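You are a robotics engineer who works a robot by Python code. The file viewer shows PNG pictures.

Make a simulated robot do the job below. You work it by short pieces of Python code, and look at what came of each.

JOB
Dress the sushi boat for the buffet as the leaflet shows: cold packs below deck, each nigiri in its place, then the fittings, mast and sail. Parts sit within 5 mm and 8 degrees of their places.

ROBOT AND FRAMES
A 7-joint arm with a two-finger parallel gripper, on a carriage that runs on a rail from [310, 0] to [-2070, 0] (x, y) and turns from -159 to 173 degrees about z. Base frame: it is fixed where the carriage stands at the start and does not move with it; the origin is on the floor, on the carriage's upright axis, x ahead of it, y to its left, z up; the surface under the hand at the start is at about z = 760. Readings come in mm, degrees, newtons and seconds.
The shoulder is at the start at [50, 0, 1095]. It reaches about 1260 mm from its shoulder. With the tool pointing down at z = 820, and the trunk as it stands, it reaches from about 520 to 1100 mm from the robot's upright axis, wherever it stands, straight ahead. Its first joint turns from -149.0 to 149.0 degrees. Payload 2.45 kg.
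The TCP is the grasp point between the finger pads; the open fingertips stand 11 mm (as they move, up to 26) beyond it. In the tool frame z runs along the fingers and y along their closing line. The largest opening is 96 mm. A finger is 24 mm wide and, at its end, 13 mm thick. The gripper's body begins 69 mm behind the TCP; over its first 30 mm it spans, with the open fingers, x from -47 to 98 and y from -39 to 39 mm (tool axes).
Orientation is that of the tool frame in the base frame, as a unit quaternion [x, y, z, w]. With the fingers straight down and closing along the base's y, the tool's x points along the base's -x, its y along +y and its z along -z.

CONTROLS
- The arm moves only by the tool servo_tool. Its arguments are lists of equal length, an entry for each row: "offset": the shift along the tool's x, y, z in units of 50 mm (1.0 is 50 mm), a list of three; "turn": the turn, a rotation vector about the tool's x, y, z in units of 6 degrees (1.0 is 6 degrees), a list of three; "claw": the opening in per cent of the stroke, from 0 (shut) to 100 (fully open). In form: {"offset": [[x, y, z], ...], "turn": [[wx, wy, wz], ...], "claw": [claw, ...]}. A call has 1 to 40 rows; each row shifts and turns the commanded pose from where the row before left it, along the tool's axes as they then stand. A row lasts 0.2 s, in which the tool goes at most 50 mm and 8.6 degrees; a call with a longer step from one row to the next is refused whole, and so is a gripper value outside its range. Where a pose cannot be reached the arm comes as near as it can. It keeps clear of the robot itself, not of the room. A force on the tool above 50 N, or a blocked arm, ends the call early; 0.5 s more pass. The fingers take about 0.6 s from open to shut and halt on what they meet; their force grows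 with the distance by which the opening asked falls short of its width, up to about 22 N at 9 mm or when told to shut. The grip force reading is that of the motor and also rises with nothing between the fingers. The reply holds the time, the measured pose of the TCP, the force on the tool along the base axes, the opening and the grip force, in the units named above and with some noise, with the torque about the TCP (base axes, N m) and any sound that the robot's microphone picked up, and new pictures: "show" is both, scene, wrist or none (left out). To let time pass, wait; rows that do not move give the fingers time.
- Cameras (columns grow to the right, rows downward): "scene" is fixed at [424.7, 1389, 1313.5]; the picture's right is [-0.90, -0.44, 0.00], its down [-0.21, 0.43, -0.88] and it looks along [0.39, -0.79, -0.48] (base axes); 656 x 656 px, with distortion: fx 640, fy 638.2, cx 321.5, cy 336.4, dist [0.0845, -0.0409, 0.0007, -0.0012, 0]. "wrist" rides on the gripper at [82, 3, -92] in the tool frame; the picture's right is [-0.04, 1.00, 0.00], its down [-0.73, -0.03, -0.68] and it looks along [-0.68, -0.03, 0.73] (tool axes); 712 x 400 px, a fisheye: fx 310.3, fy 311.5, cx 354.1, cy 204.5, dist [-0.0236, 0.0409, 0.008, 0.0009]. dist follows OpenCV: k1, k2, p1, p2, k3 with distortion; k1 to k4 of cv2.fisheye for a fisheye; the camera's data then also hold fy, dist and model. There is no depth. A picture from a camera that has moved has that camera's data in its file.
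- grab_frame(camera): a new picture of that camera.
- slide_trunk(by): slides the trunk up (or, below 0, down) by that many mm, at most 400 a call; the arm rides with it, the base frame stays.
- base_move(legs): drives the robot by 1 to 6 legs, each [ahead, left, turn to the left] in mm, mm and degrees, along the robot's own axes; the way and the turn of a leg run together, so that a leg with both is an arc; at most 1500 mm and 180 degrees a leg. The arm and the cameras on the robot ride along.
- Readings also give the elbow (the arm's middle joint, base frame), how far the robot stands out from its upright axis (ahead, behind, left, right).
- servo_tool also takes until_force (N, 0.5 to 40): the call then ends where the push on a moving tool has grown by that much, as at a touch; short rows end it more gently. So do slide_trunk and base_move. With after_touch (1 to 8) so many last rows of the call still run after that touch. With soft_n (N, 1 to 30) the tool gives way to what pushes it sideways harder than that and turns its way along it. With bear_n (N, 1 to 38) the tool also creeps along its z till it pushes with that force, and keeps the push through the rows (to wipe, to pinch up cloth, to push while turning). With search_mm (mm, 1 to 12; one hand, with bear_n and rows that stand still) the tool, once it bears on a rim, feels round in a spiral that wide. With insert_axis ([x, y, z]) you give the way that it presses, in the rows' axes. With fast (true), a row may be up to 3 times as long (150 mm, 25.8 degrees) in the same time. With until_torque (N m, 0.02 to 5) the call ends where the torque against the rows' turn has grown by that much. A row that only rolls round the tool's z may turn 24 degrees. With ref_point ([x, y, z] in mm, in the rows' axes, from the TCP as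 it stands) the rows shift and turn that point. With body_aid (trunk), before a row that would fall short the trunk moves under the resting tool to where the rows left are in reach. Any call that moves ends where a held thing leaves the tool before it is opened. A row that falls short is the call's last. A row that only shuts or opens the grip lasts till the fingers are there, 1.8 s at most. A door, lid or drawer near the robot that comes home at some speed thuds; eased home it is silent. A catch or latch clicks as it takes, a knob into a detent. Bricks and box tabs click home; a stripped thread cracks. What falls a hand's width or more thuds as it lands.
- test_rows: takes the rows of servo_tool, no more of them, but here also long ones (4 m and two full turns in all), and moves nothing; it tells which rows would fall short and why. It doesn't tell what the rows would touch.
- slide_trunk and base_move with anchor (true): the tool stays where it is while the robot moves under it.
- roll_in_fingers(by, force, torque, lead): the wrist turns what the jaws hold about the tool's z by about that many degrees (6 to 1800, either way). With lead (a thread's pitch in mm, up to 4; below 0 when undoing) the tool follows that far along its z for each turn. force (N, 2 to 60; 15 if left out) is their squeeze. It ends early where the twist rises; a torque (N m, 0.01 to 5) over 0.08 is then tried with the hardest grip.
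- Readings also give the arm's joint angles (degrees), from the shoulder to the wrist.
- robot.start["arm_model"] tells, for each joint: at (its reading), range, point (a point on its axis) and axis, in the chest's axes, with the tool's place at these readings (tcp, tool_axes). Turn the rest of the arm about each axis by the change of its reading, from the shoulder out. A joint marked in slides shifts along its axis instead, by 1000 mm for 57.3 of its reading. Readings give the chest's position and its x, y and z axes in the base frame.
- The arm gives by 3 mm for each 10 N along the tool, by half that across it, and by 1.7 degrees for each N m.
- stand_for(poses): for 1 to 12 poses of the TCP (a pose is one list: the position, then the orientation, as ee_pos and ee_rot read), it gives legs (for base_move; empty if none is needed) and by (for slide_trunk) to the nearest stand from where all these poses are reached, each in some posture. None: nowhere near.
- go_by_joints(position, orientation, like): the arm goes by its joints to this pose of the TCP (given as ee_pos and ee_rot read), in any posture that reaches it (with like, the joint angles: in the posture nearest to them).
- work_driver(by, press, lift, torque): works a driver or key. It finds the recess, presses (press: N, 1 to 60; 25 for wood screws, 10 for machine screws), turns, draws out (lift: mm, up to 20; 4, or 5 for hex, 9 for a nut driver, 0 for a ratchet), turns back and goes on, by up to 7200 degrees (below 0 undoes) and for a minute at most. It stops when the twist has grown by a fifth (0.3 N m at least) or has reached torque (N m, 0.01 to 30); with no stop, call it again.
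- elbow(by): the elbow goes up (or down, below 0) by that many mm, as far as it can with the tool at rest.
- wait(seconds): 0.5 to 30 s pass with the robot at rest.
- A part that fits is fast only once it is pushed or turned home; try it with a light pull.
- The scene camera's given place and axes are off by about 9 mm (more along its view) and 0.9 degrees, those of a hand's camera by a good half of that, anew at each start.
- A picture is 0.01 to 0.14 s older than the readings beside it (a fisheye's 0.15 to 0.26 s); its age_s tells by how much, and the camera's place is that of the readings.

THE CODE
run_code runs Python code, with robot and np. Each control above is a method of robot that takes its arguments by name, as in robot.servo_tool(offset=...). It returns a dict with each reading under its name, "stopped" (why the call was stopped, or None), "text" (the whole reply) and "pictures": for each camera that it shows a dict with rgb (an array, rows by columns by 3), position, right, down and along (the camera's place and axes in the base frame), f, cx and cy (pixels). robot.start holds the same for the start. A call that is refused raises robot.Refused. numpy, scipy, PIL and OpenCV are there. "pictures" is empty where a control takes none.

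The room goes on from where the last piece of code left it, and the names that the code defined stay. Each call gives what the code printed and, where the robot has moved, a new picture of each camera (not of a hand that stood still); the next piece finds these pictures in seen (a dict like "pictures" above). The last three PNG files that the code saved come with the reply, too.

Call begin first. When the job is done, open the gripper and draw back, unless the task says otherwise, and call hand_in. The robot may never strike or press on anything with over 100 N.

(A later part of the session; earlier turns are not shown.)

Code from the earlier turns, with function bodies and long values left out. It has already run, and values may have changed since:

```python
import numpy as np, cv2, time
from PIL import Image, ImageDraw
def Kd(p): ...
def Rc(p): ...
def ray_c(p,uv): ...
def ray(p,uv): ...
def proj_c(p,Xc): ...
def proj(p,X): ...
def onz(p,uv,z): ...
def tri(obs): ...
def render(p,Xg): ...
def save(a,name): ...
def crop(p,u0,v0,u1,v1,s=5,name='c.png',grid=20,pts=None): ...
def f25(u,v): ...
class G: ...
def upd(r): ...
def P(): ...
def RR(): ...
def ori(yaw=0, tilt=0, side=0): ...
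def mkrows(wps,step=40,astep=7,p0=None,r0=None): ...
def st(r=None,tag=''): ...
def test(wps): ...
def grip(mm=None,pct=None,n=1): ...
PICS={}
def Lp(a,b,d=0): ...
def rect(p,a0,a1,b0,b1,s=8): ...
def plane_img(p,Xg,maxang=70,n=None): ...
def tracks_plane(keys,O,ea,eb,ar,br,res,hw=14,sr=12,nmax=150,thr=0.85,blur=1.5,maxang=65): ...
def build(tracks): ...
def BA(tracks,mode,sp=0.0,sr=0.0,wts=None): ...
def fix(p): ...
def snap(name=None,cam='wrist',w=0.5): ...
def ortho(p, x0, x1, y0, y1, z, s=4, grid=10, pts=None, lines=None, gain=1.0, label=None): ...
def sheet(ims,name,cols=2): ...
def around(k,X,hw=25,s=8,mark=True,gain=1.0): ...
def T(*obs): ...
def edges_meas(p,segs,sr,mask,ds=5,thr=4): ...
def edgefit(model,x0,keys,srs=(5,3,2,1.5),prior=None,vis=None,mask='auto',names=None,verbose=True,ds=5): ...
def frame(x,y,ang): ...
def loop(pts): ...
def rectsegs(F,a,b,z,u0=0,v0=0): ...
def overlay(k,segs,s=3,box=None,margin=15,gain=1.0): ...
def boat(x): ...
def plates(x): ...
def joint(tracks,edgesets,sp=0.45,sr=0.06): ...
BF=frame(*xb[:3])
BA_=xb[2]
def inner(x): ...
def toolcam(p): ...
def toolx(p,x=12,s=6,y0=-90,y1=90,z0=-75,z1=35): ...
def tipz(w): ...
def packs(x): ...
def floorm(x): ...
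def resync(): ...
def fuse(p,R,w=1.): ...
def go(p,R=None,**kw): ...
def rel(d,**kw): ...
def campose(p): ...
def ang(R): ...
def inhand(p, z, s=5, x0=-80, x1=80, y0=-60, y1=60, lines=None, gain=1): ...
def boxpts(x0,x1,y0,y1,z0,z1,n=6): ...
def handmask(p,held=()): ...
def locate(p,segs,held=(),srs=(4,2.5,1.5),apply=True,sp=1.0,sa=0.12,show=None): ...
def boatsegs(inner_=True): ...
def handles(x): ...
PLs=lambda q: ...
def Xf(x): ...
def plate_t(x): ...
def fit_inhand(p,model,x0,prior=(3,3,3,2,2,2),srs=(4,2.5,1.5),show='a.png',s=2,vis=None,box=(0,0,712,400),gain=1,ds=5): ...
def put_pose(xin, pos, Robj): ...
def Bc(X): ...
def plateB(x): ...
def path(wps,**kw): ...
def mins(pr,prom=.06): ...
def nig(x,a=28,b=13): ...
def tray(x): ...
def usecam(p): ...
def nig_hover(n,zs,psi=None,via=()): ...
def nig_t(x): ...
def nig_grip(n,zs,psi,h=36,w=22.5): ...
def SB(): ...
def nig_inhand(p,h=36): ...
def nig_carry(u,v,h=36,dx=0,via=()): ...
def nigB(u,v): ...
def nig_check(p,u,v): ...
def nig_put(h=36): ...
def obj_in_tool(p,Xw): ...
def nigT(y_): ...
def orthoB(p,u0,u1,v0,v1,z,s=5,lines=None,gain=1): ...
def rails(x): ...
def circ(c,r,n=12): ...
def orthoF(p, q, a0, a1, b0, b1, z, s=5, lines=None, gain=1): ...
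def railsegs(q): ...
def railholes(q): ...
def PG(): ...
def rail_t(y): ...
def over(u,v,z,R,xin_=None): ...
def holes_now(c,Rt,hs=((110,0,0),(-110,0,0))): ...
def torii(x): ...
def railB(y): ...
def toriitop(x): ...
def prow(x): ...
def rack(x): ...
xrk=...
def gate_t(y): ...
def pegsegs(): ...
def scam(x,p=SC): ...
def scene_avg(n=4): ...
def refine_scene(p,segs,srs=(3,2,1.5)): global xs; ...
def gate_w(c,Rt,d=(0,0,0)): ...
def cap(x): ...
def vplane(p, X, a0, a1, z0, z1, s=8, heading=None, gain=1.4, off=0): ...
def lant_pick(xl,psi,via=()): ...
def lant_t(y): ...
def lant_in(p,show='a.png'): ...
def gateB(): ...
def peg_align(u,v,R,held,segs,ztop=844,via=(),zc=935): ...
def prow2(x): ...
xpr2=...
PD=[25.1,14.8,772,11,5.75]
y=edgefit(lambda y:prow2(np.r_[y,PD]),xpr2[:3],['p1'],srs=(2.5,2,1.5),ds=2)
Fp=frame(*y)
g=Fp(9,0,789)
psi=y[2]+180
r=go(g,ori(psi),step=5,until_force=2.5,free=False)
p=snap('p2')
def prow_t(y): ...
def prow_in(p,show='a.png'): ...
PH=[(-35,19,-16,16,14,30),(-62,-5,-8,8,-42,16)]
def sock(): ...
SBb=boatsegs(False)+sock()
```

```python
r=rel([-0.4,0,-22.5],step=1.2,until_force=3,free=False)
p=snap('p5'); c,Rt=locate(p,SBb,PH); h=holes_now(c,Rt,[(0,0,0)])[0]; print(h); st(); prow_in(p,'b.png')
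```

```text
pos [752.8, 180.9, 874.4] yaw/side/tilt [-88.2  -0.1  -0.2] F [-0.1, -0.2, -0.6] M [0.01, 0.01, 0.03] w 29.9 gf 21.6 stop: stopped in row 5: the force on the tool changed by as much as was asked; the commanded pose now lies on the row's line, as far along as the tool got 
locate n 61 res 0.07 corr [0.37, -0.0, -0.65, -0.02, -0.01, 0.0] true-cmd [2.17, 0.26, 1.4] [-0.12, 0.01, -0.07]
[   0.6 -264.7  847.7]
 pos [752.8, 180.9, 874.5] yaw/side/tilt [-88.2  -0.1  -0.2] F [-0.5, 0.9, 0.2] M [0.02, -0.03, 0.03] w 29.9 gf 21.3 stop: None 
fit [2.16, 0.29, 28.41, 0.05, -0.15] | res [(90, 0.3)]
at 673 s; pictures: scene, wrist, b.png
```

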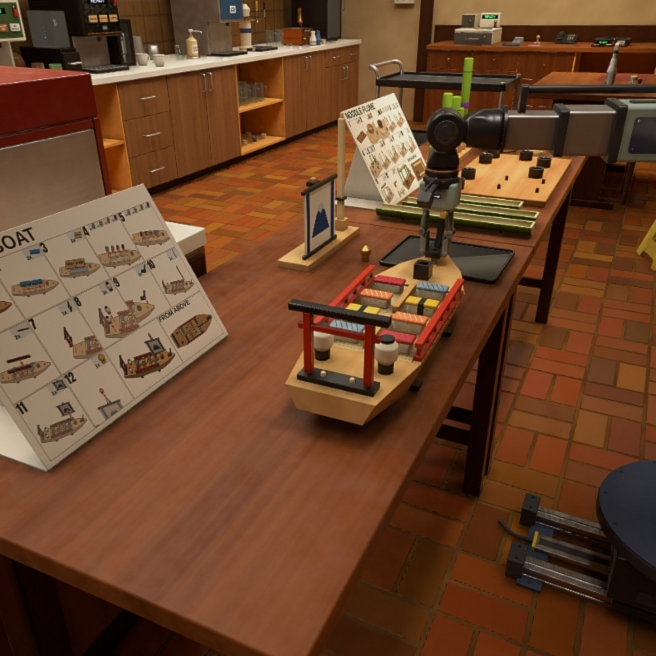

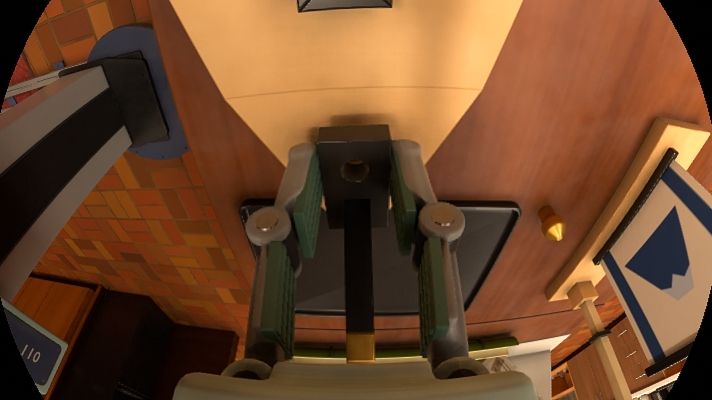

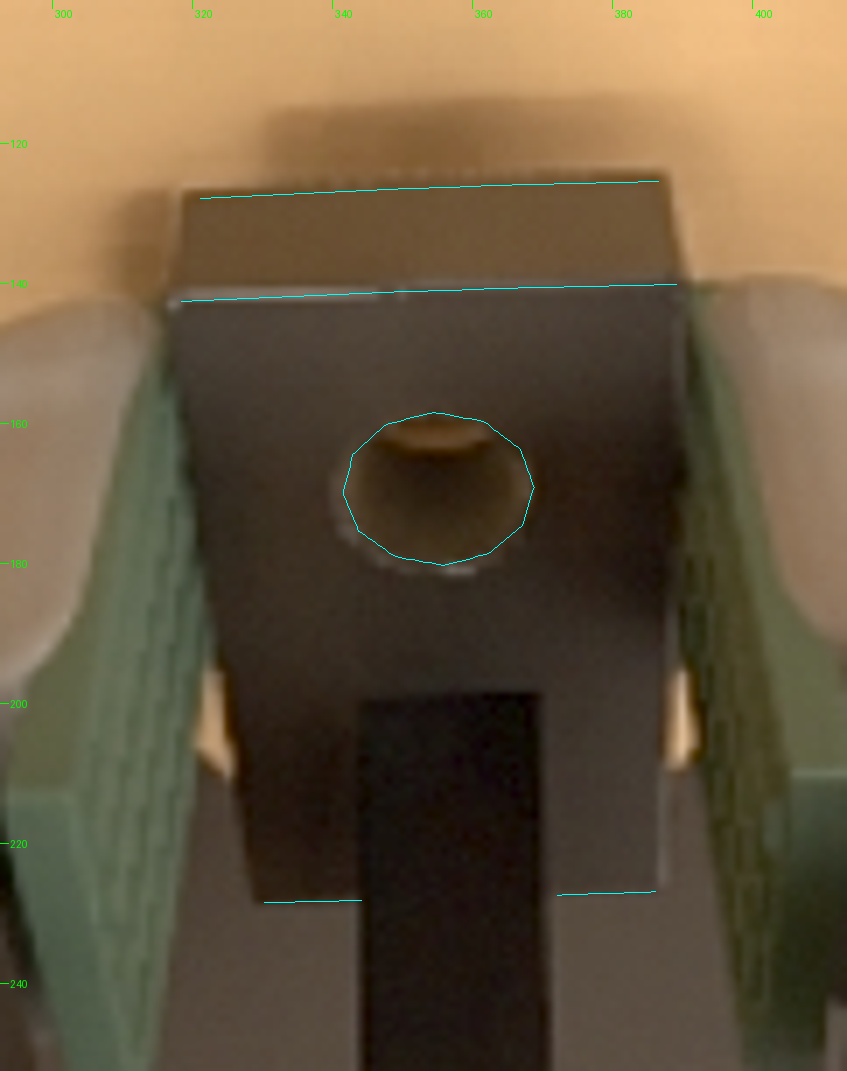

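```python
rel([-0.6,-0.2,0.5],step=1,free=False,quiet=True)
p=snap('p6'); c,Rt=locate(p,SBb,PH); print(holes_now(c,Rt,[(0,0,0)])[0])
r=rel([0,0,-8],step=0.8,until_force=4.5,free=False)
p=snap('p7'); c,Rt=locate(p,SBb,PH); h=holes_now(c,Rt,[(0,0,0)])[0]; print(h); st(); prow_in(p,'a.png')
```

```text
locate n 62 res 0.08 corr [1.5, 0.81, 1.54, -0.02, -0.03, 0.01] true-cmd [-0.02, 0.03, -0.28] [-0.23, -0.19, -0.01]
[   0.1 -264.9  847.9]
 pos [752.5, 180.0, 867.8] yaw/side/tilt [-88.4   0.1   0.1] F [-0.1, 3.6, 1.6] M [0.09, 0.0, -0.04] w 29.9 gf 21.5 stop: None 
locate n 65 res 0.09 corr [1.51, 1.44, 0.26, -0.04, -0.05, 0.03] true-cmd [-0.59, 0.33, 0.24] [0.11, -0.09, -0.06]
[  -0.5 -264.5  840.2]
 pos [752.2, 180.0, 867.4] yaw/side/tilt [-88.4   0.1   0.1] F [1.0, 4.6, 1.7] M [0.13, 0.04, -0.01] w 29.9 gf 21.8 stop: None 
fit [2.11, 0.24, 28.49, 0.09, -0.1] | res [(91, 0.33)]
at 677 s; pictures: scene, wrist, a.png
```

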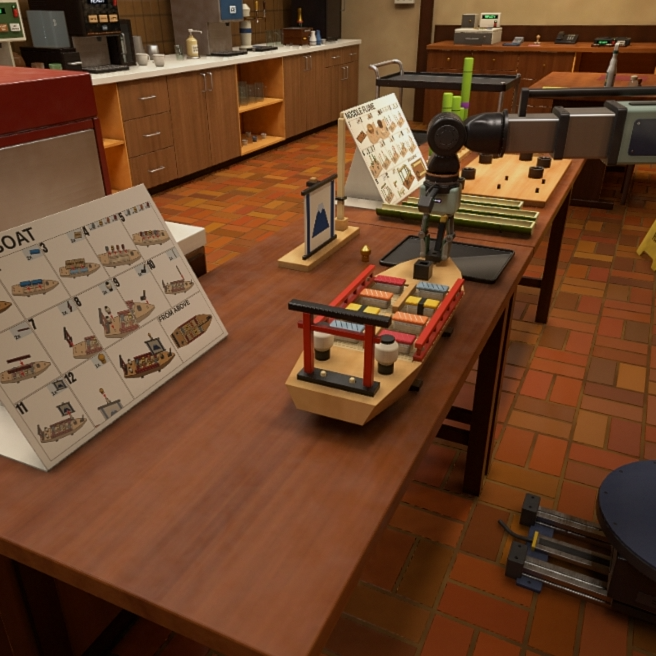

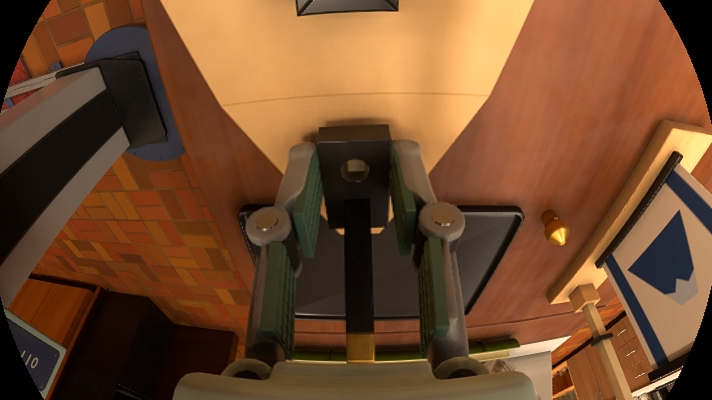

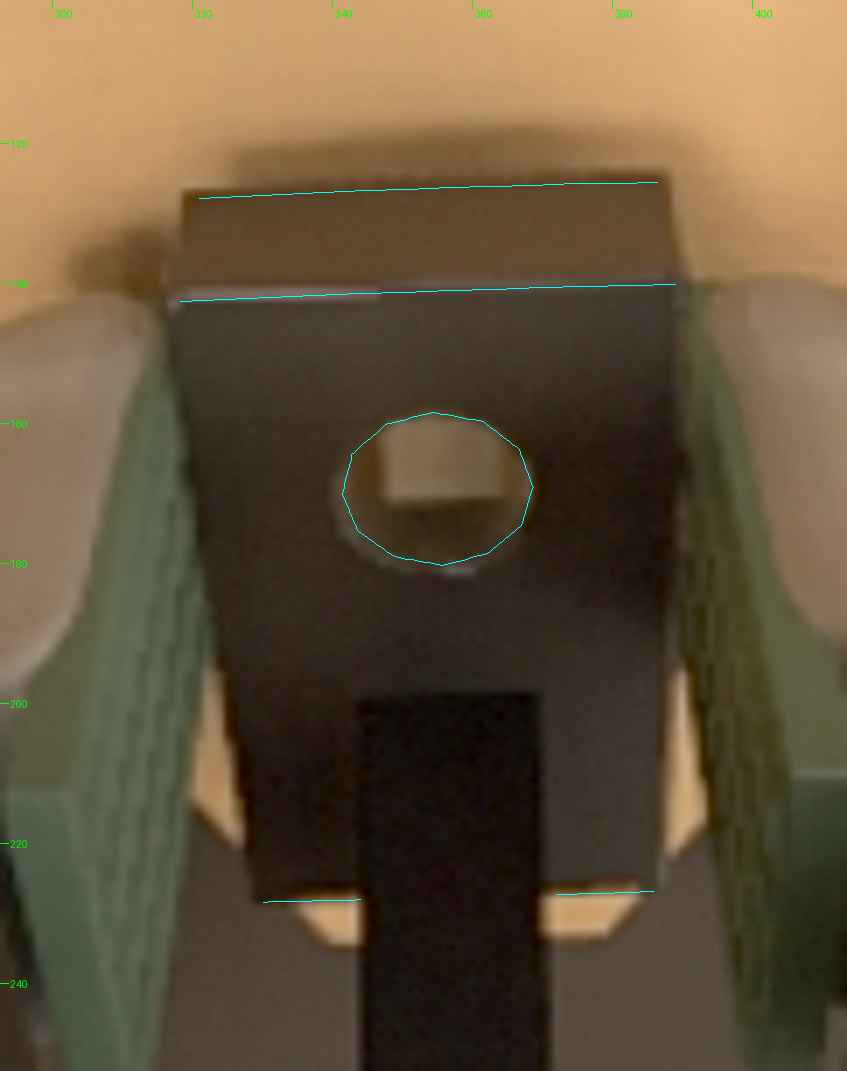

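```python
rel([0.1,1.1,0],step=1,free=False)
r=rel([0,0,-12],step=1,until_force=4.5,free=False)
p=snap('p8'); c,Rt=locate(p,SBb,PH,apply=False); h=holes_now(c,Rt,[(0,0,0)])[0]; print(h); st(); prow_in(p,'b.png')
```

```text
pos [752.4, 179.7, 866.6] yaw/side/tilt [-88.4   0.2   0.2] F [0.0, 1.0, -0.2] M [0.02, -0.04, -0.03] w 29.9 gf 21.8 stop: None 
 pos [752.9, 181.3, 859.4] yaw/side/tilt [-88.2   0.2   0.2] F [-0.3, 0.2, 1.2] M [0.02, 0.01, -0.01] w 29.9 gf 21.6 stop: stopped in row 10: the force on the tool changed by as much as was asked; the commanded pose now lies on the row's line, as far along as the tool got 
locate n 71 res 0.07 corr [0.29, 0.64, 0.3, -0.03, -0.03, 0.02] true-cmd [1.13, 0.31, 0.36] [-0.15, -0.04, -0.06]
[  -0.2 -264.4  831.6]
 pos [752.9, 181.3, 859.4] yaw/side/tilt [-88.2   0.2   0.2] F [-1.2, 0.2, -0.3] M [0.03, 0.02, -0.01] w 29.9 gf 21.6 stop: None 
fit [3.08, 0.15, 27.78, -0.1, 0.04] | res [(89, 0.35)]
at 680 s; pictures: scene, wrist, b.png
```

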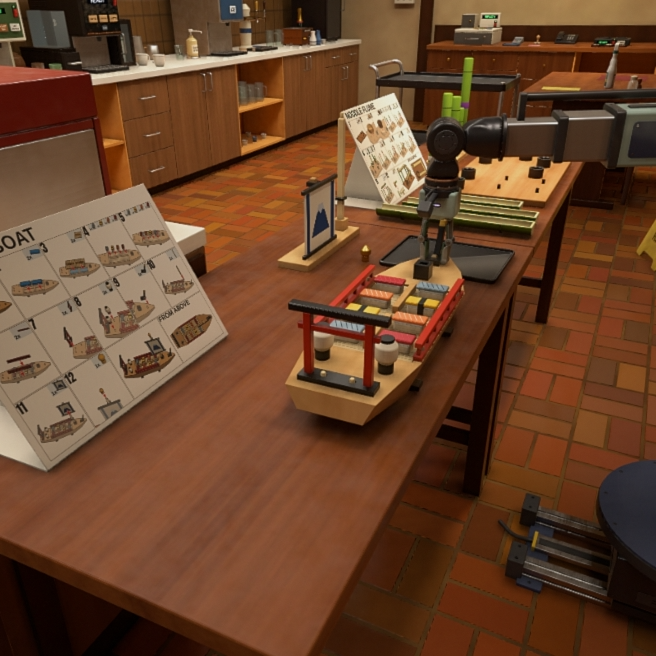

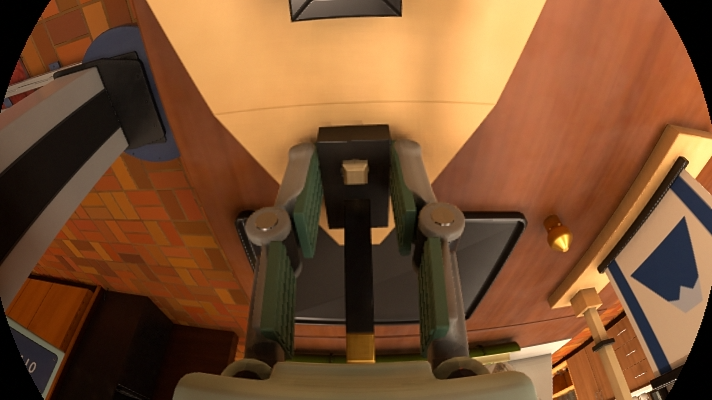

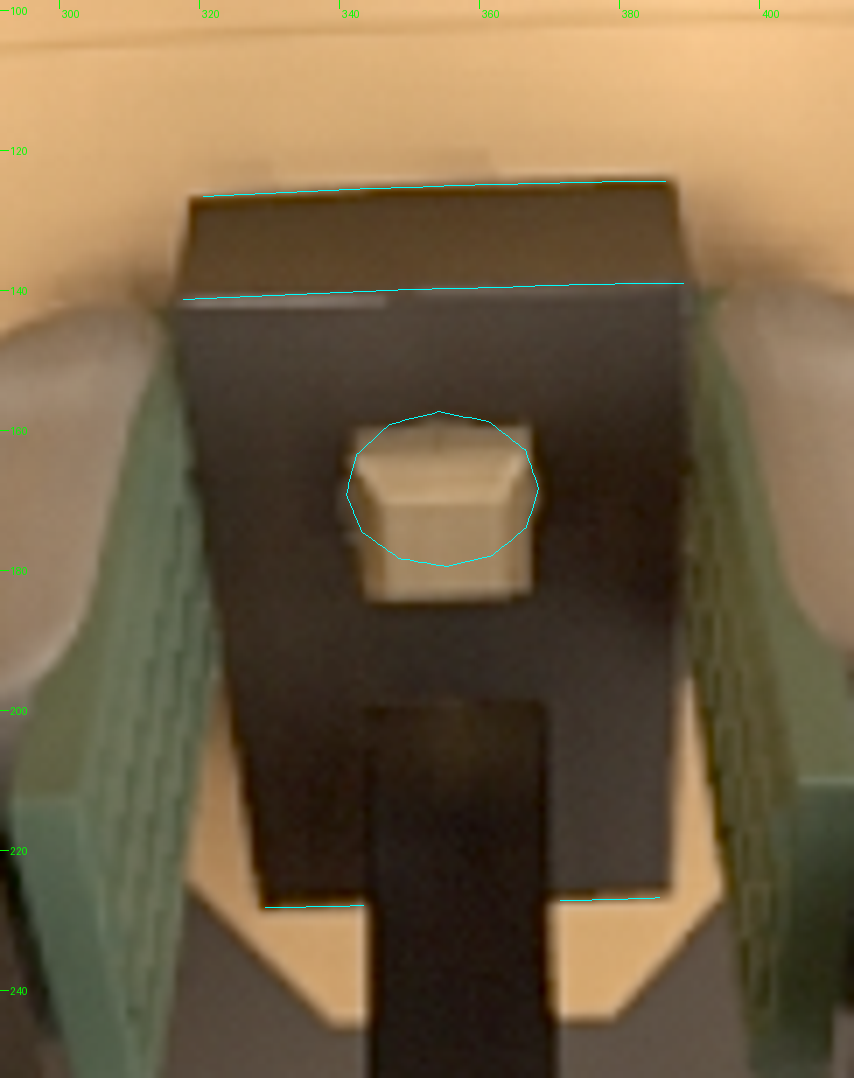

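```python
r=rel([0,0,-1.3],step=0.7,until_force=4,free=False)
grip(40); rel([0,0,90],step=14); resync()
G.claw=100
path([([850,50,1050],ori(-30,0)),([990,-78,1085],ori(0,0))],step=35); p=snap('m0'); locate(p,rack(xrk))
go([1081,-70,1110],ori(0,0)); p=snap('m1'); locate(p,rack(xrk))
go([1081,-10,1100],ori(-90,0)); p=snap('m2'); locate(p,rack(xrk))
sheet([PICS[k]['rgb'] for k in('m0','m1','m2')],'a.png',2)
sheet([vplane(k,(1074,-79),-25,25,760,1080,5,heading=0,gain=1.2) for k in('s1','m0','N4')]+[vplane(k,(1081,-72),-25,25,760,1080,5,heading=-90,gain=1.2) for k in('m2','b1')],'b.png',5)
```

```text
pos [752.9, 181.3, 859.4] yaw/side/tilt [-88.2   0.2   0.2] F [0.6, -0.2, 2.2] M [0.07, 0.01, -0.01] w 29.9 gf 22.1 stop: None 
grip pos [753.5, 180.3, 858.3] yaw/side/tilt [-88.2   0.2   0.2] F [-0.1, 0.0, -0.9] M [-0.02, -0.01, 0.01] w 39.7 gf 0.0 stop: None 
 pos [753.5, 181.0, 949.0] yaw/side/tilt [-88.2   0.2   0.1] F [0.2, -0.2, 0.5] M [0.0, 0.01, 0.01] w 39.7 gf 0.0 stop: None 
 pos [990.3, -78.5, 1082.6] yaw/side/tilt [ 0.1  0.  -0. ] F [-0.1, -0.9, 0.0] M [-0.01, -0.01, 0.0] w 95.6 gf 0.1 stop: None 
locate n 59 res 0.19 corr [-0.11, -0.55, -0.13, -0.06, 0.0, -0.01] true-cmd [0.55, 0.19, -0.43] [0.14, 0.06, -0.09]
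 pos [1081.5, -70.3, 1112.3] yaw/side/tilt [-0.1  0.1 -0.2] F [0.6, -0.1, 0.5] M [0.0, 0.01, -0.02] w 95.6 gf 0.1 stop: None 
locate n 46 res 0.13 corr [0.17, 0.07, -0.47, -0.02, -0.02, 0.0] true-cmd [-0.24, -0.07, 0.18] [0.2, -0.05, 0.04]
 pos [1080.1, -11.9, 1100.5] yaw/side/tilt [-90.2  -0.2   0.2] F [0.7, -0.1, -0.2] M [0.0, 0.02, 0.01] w 95.6 gf 0.0 stop: None 
locate n 34 res 0.19 corr [0.56, -0.05, -0.26, -0.0, -0.05, -0.0] true-cmd [0.98, -0.49, -1.49] [-0.1, 0.14, -0.07]
at 693 s; pictures: scene, wrist, a.png, b.png
```

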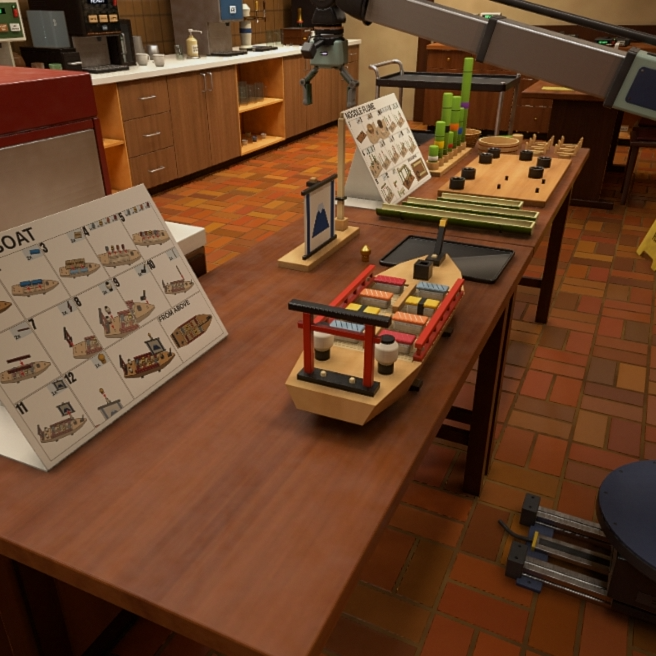

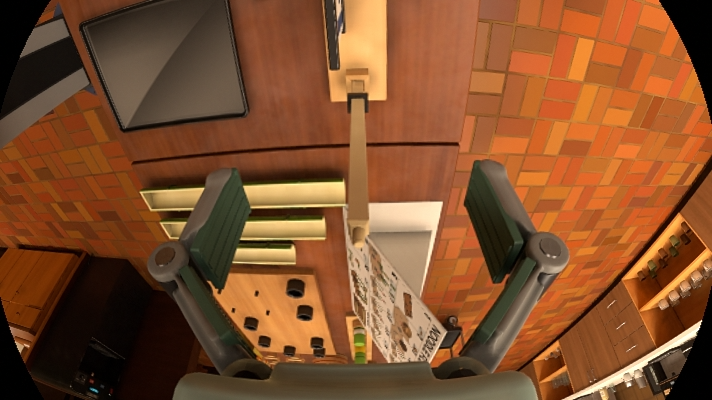

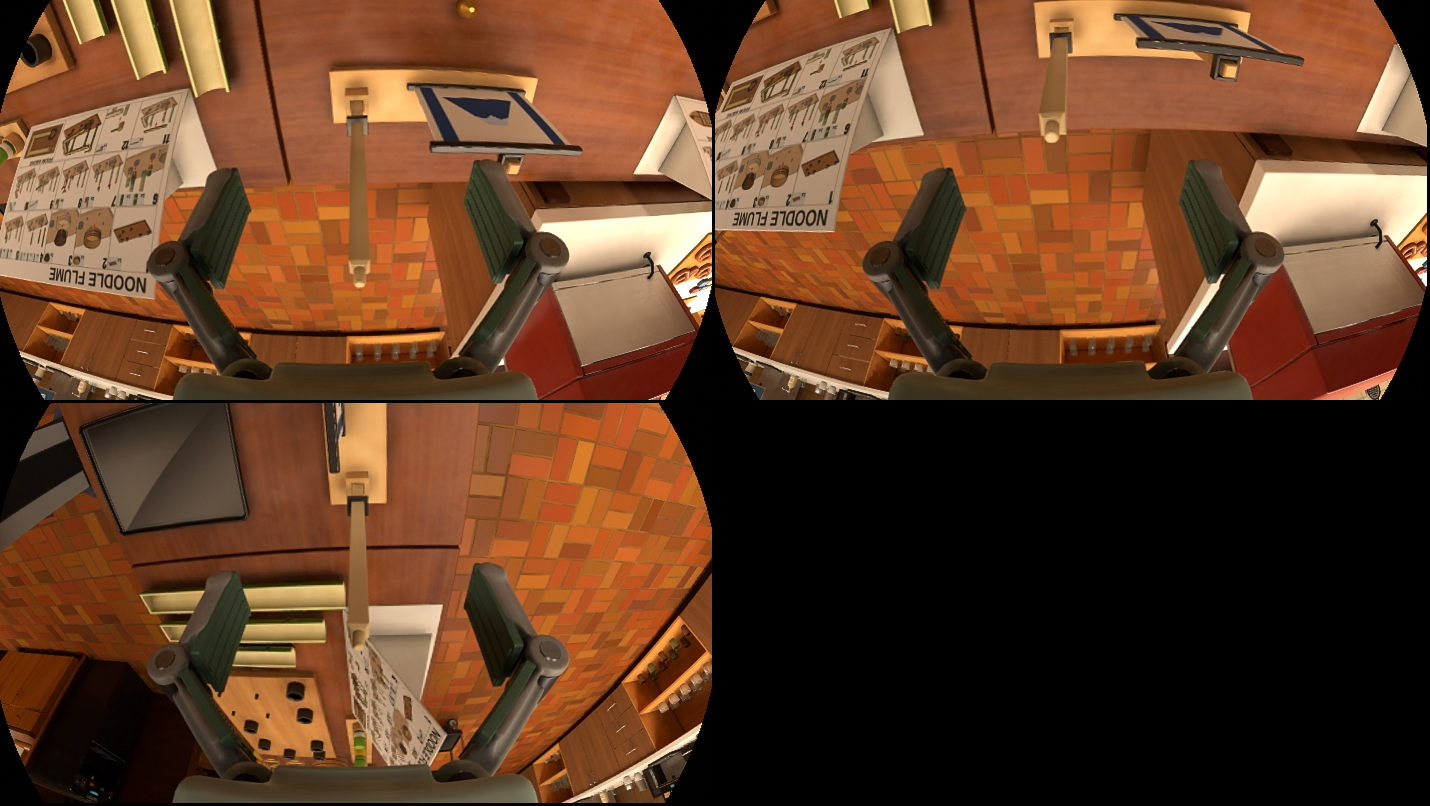

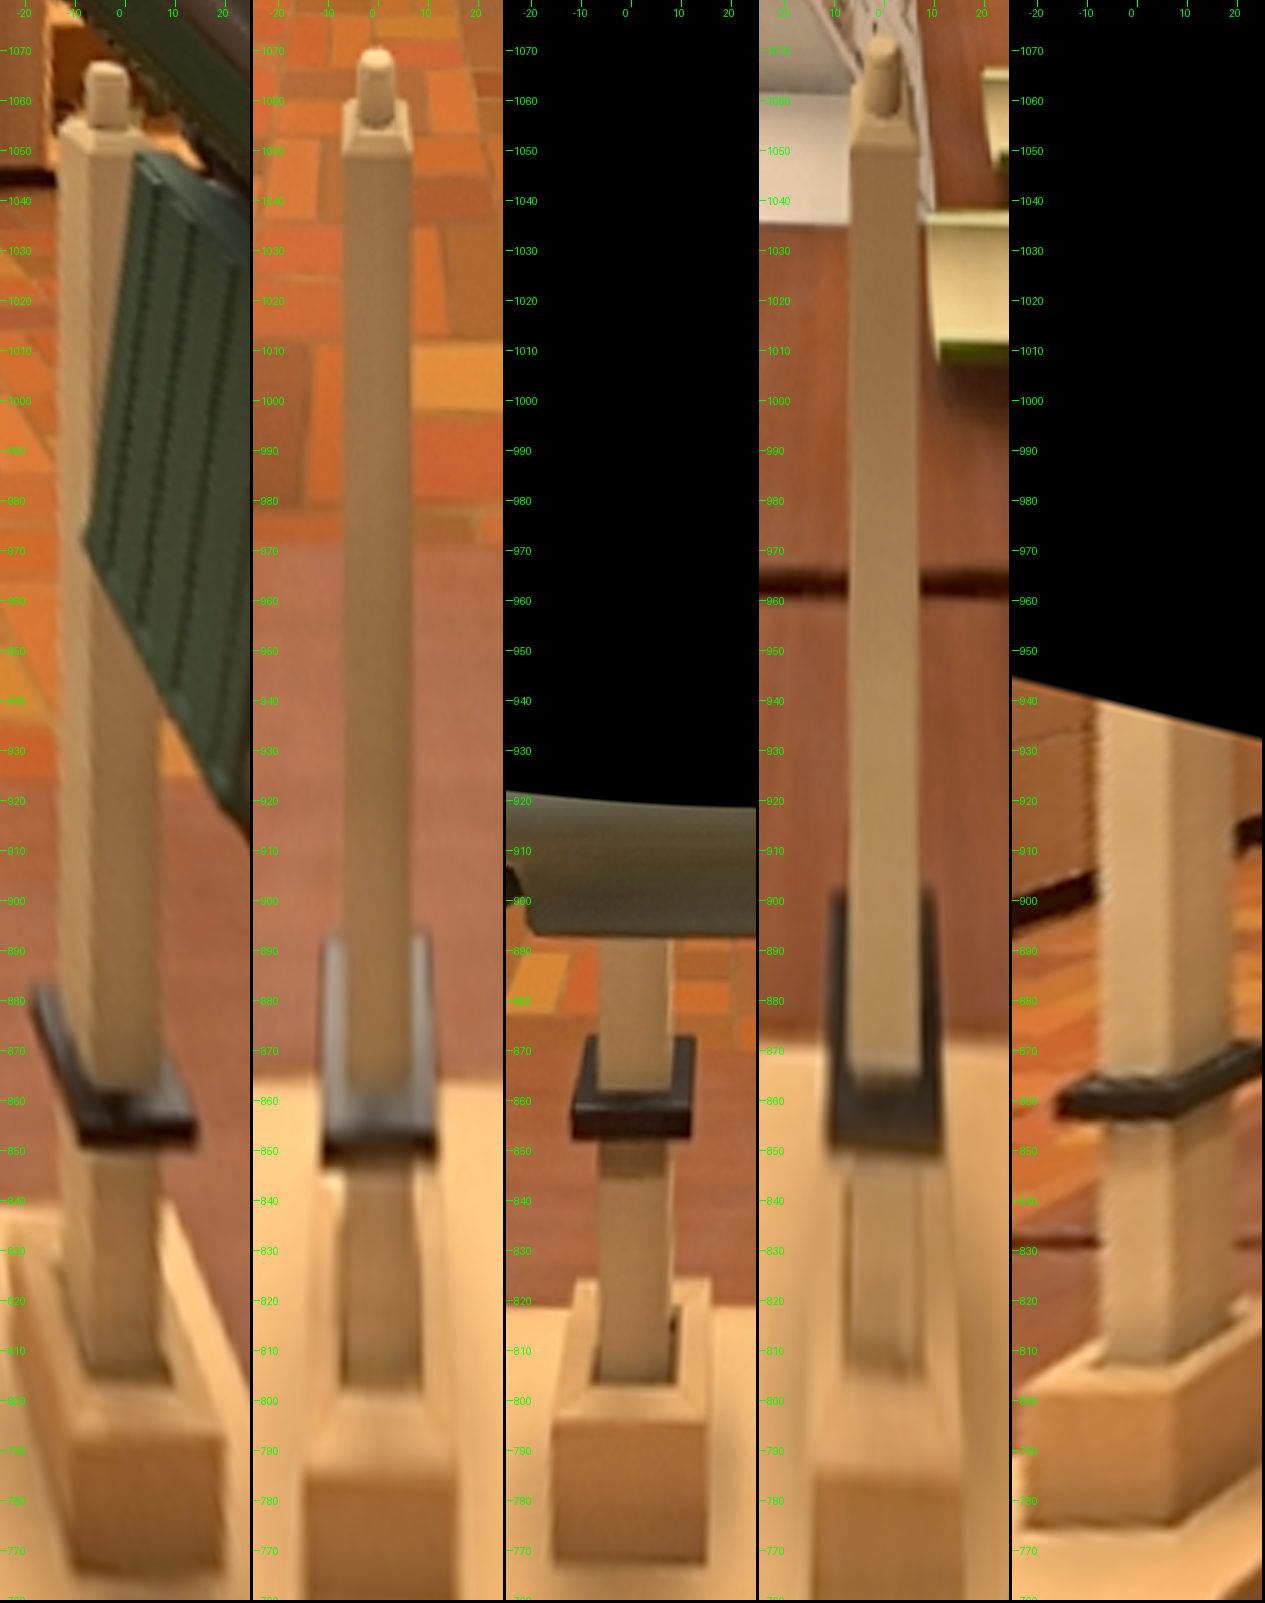

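```python
def mast_w(x):
    # x,y at z=805 ; x,y at z=1050 ; near (-x) face edges + collar + shoulder
    P_=lambda a,b,z: np.array([x[0]+(x[2]-x[0])*(z-805)/245+a,x[1]+(x[3]-x[1])*(z-805)/245+b,z])
    return P_
G.claw=36/96*100
path([([1081,-79,1115],ori(0,0))],step=25); p=snap('m3'); locate(p,rack(xrk))
def mastsegs(x):
    P_=mast_w(x); S=[]
    for b in(7,-7): S+=[(P_(-7,b,900),P_(-7,b,1048))]
    return S
def mastsegs2(x):
    P_=mast_w(x); return [(P_(a,7,900),P_(a,7,1048)) for a in(7,-7)]
xm=np.array([1081,-79,1081,-79.])
xm=edgefit(mastsegs,xm,['m0','m3'],srs=(3,2,1.5),prior=[.01,2,.01,2],ds=3)
xm=edgefit(mastsegs2,xm,['m2'],srs=(3,2,1.5),prior=[2,.01,2,.01],ds=3)
mx,my=xm[0]+(xm[2]-xm[0])*.85,xm[1]+(xm[3]-xm[1])*.85
r=go([mx,my,1010],ori(0),step=7,until_force=2.5,free=False)
p=snap('m4'); c,Rt=locate(p,rack(xrk)+mastsegs(xm),show='a.png'); print(c,ang(Rt))
```

```text
pos [1079.2, -78.5, 1117.2] yaw/side/tilt [ 0.1 -0.   0.1] F [0.3, 0.2, 0.5] M [-0.02, 0.02, 0.0] w 35.2 gf 0.0 stop: None 
locate n 46 res 0.14 corr [-0.2, 0.45, -0.84, -0.01, 0.02, 0.02] true-cmd [-1.21, 1.27, 0.62] [0.06, -0.18, -0.01]
fit [1081.0, -79.35, 1081.0, -79.03] | res [(50, 0.13), (40, 0.19)]
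fit [1081.07, -79.35, 1081.1, -79.03] | res [(50, 0.2)]
 pos [1081.9, -80.6, 1011.4] yaw/side/tilt [-0.   0.   0.1] F [-1.0, -0.4, -0.5] M [0.01, -0.02, -0.03] w 35.2 gf 0.1 stop: None 
locate n 119 res 0.15 corr [-0.15, 0.51, -0.42, 0.03, 0.03, 0.02] true-cmd [0.65, -0.53, 0.09] [0.04, -0.14, -0.02]
[1081.7  -79.6 1010.1] [-0.   0.   0.1]
at 702 s; pictures: scene, wrist, a.png
```

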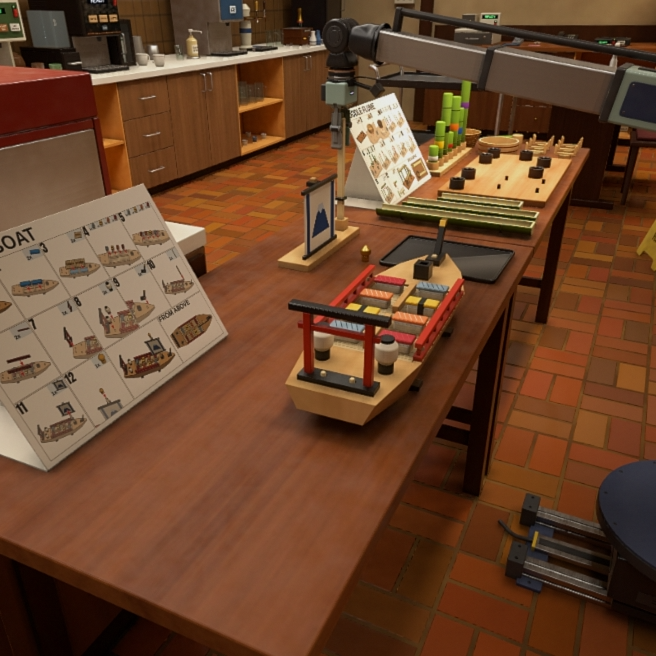

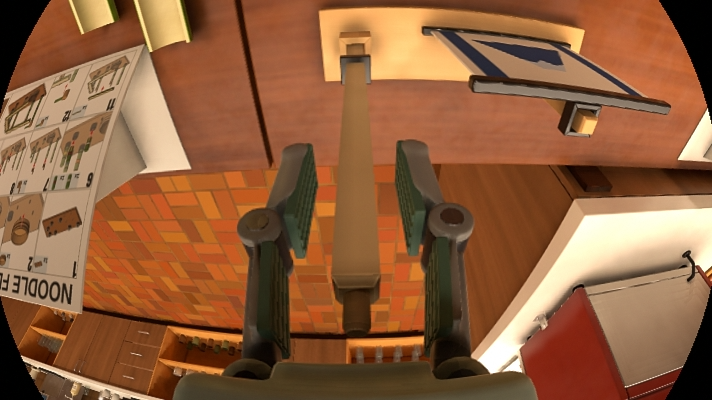

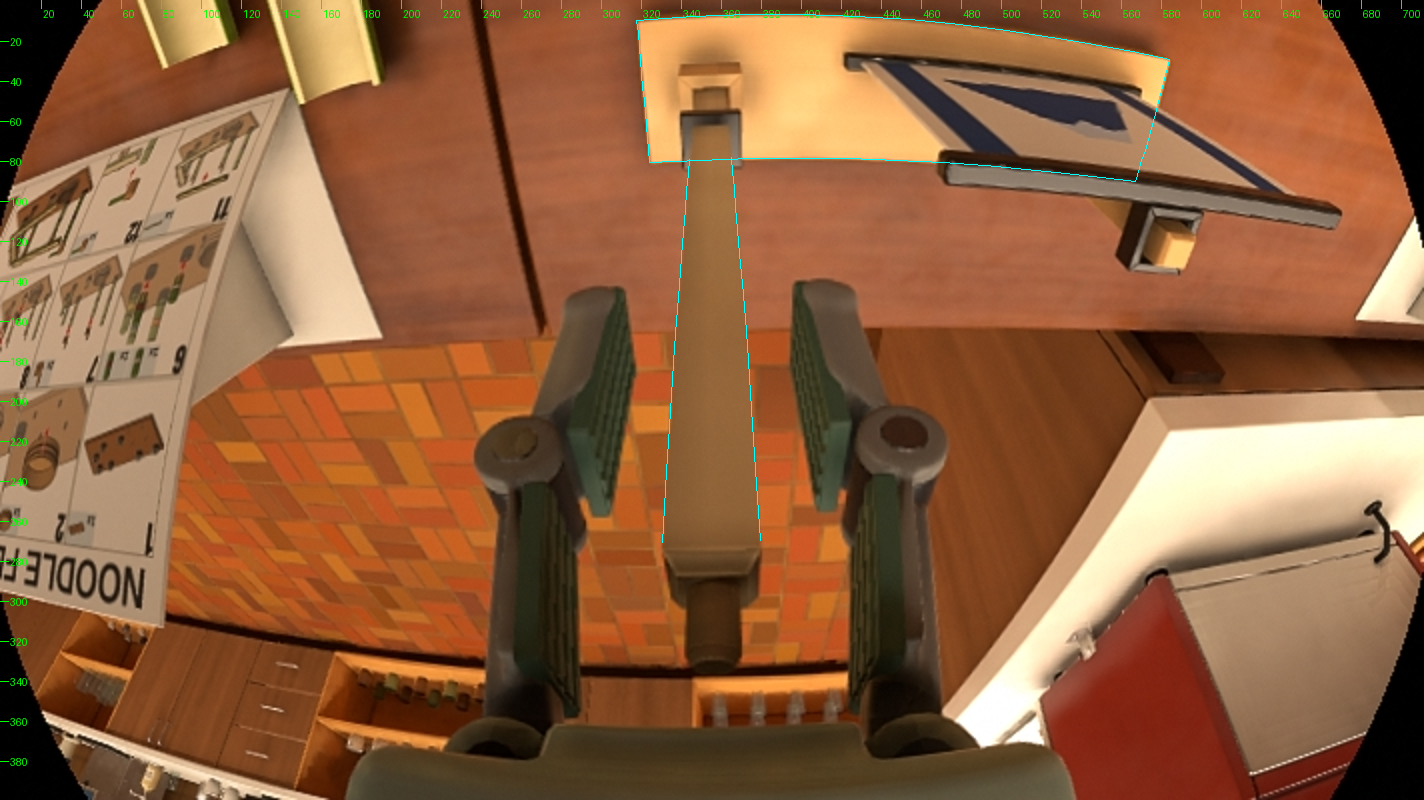

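```python
import inspect
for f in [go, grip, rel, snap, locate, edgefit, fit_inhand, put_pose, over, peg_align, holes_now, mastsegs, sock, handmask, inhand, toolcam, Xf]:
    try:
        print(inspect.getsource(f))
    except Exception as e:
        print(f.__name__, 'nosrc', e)
print(st())
print(xm, xrk)
```

```text
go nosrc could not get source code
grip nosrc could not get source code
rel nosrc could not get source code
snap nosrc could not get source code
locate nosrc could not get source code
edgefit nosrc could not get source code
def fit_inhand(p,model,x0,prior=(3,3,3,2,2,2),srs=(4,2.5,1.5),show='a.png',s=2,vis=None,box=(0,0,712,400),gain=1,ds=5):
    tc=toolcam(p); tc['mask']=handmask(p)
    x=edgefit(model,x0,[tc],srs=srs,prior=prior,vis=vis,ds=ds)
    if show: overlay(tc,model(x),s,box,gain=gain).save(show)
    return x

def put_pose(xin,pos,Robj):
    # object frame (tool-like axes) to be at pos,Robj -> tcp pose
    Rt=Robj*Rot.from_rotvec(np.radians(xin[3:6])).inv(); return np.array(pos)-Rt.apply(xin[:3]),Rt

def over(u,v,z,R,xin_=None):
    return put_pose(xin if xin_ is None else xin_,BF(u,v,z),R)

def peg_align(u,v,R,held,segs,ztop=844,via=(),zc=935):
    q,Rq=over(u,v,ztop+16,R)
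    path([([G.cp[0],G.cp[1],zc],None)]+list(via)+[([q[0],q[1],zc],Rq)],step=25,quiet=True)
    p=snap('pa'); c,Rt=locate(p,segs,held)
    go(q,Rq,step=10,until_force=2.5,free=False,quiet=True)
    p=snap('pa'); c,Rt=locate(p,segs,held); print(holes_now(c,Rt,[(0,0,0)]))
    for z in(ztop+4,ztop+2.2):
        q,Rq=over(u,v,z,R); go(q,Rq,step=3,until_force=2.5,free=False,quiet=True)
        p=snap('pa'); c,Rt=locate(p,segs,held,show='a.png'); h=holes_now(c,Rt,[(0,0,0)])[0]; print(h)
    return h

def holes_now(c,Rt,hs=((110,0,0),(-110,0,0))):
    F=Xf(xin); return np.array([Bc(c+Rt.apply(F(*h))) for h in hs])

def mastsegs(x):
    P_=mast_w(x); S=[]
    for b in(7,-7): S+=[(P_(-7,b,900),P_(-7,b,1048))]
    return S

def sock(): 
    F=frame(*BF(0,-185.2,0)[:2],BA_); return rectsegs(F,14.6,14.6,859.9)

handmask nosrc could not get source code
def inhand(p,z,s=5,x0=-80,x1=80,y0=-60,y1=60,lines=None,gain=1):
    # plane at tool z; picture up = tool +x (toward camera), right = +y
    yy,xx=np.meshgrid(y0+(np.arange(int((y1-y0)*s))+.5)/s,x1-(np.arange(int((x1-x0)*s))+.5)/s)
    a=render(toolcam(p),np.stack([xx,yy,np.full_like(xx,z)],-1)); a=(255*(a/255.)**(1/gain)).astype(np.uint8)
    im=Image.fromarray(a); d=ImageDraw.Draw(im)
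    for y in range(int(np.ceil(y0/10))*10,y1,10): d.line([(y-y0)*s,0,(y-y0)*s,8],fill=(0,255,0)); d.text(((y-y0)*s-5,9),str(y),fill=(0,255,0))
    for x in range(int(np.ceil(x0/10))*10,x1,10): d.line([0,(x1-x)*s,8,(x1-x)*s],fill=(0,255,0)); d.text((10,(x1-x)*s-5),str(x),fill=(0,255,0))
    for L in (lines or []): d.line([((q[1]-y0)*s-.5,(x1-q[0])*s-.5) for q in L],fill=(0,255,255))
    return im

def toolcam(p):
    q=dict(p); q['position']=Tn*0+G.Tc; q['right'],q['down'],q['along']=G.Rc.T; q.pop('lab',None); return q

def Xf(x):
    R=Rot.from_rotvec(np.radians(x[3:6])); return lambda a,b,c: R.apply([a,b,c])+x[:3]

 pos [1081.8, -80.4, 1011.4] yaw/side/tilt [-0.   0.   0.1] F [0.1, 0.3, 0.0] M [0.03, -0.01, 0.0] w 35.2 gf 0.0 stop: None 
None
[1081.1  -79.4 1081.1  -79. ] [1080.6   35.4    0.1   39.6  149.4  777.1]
at 702 s; pictures: none, as the robot has not moved
```

```python
p=snap('m0')
Image.fromarray(p['rgb']).resize((1424,800),Image.LANCZOS).save('a.png')
print(list(PICS.keys())[-40:])
```

```text
['r1i', 'r2a', 'r2c', 'r2e', 'r2f', 'r2g', 'r2h', 'r2i', 'V3', 't0', 't1', 't2', 't3', 't4', 't5', 't6', 'l0', 'lh', 'lg0', 'lg1', 'lg2', 'pa', 'l5', 's0', 's1', 'l6', 'b0', 'b1', 'p0', 'p1', 'p2', 'p5', 'p6', 'p7', 'p8', 'm0', 'm1', 'm2', 'm3', 'm4']
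at 702 s; pictures: scene, wrist, a.png
```

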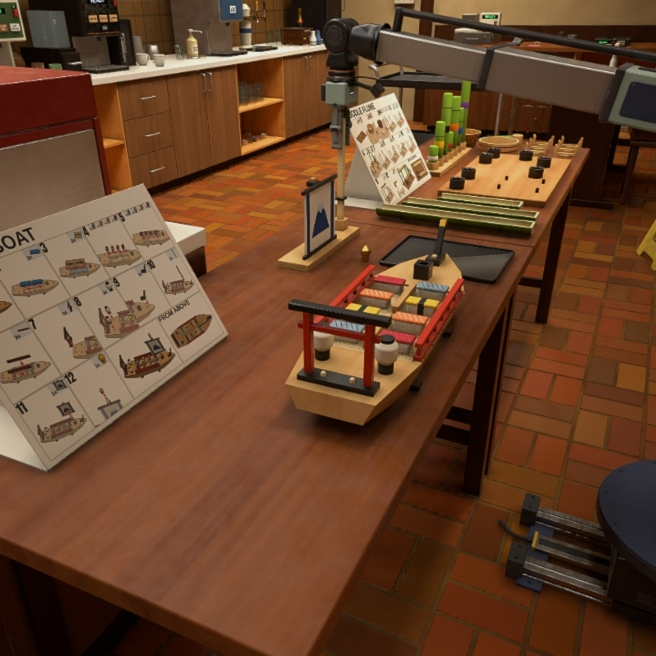

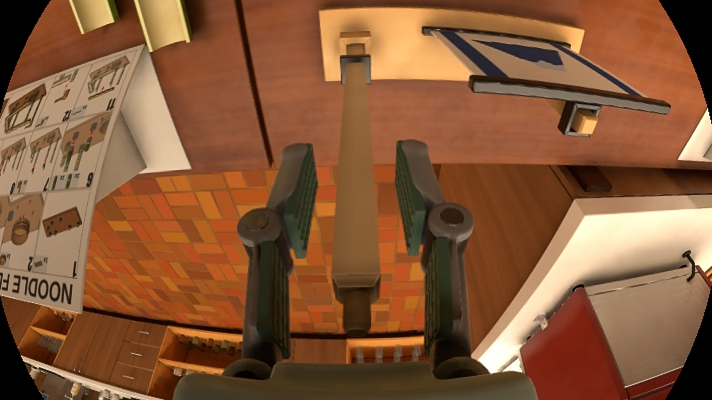

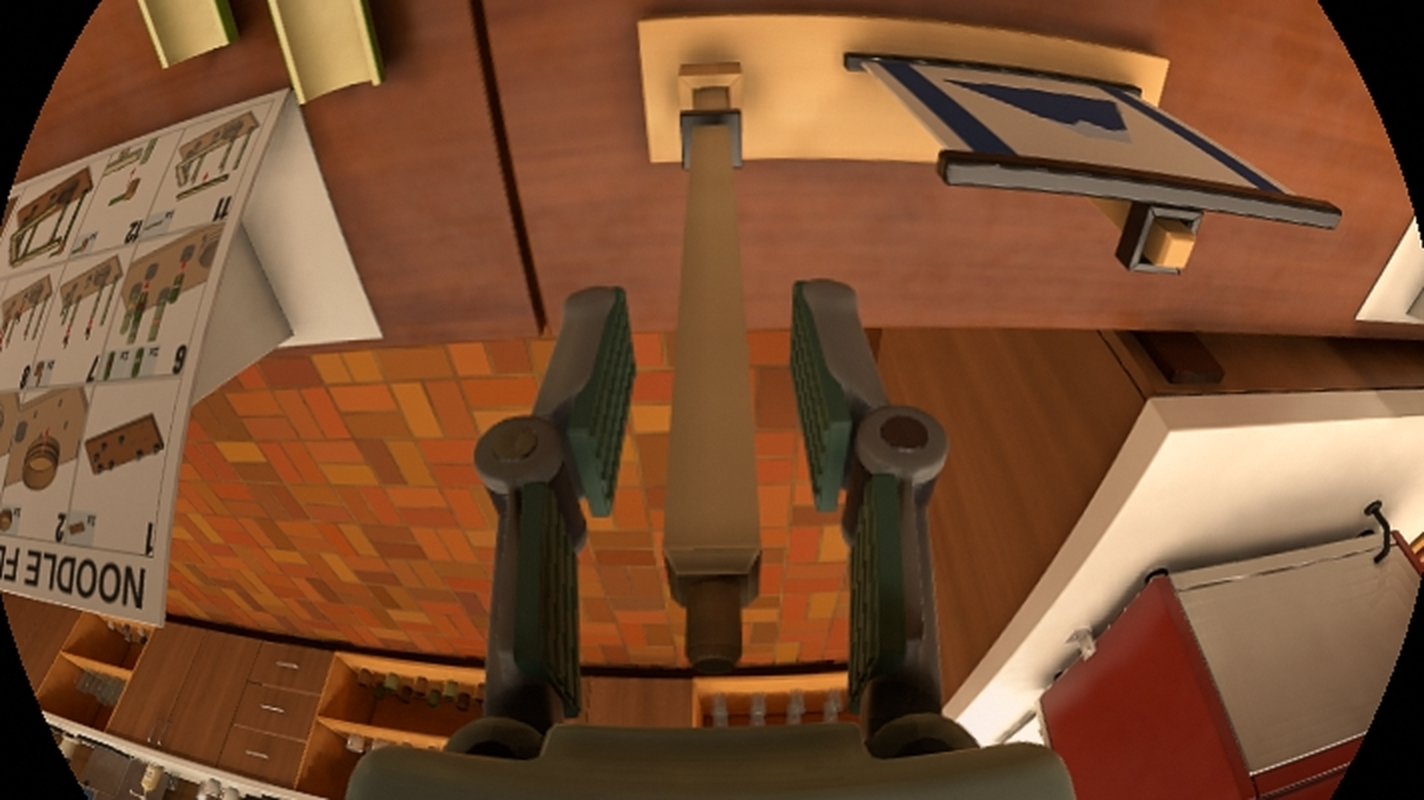

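```python
grip(20); grip(0)
p=snap('m5')
r=rel([0,0,12],step=3,until_force=6,free=False)
if not r['stopped']:
    r=rel([0,0,33],step=5,until_force=6,free=False)
upd(robot.wait(seconds=0.6)); st()
p=snap('m6')
sheet([crop(PICS[k],280,0,440,200,5,None) for k in('m5','m6')],'a.png')
```

```text
grip pos [1081.8, -80.5, 1011.5] yaw/side/tilt [-0.   0.   0.1] F [-0.3, -0.6, 0.3] M [-0.02, 0.03, -0.02] w 19.5 gf 0.0 stop: None 
grip pos [1081.8, -80.5, 1011.5] yaw/side/tilt [-0.   0.   0.1] F [0.6, -0.1, 0.8] M [0.03, -0.02, -0.01] w 13.8 gf 22.1 stop: None 
 pos [1082.1, -80.4, 1022.2] yaw/side/tilt [-0.   0.   0.1] F [-0.7, 0.1, -0.5] M [0.0, -0.03, 0.0] w 13.8 gf 22.3 stop: None 
 pos [1082.2, -79.7, 1055.8] yaw/side/tilt [-0.   0.   0.1] F [0.1, 0.1, -0.8] M [0.0, 0.01, -0.03] w 13.8 gf 21.8 stop: None 
 pos [1082.3, -79.7, 1055.9] yaw/side/tilt [-0.   0.   0.1] F [-0.6, -0.2, 0.2] M [-0.01, 0.02, -0.03] w 13.8 gf 21.8 stop: None
at 708 s; pictures: scene, wrist, a.png
```

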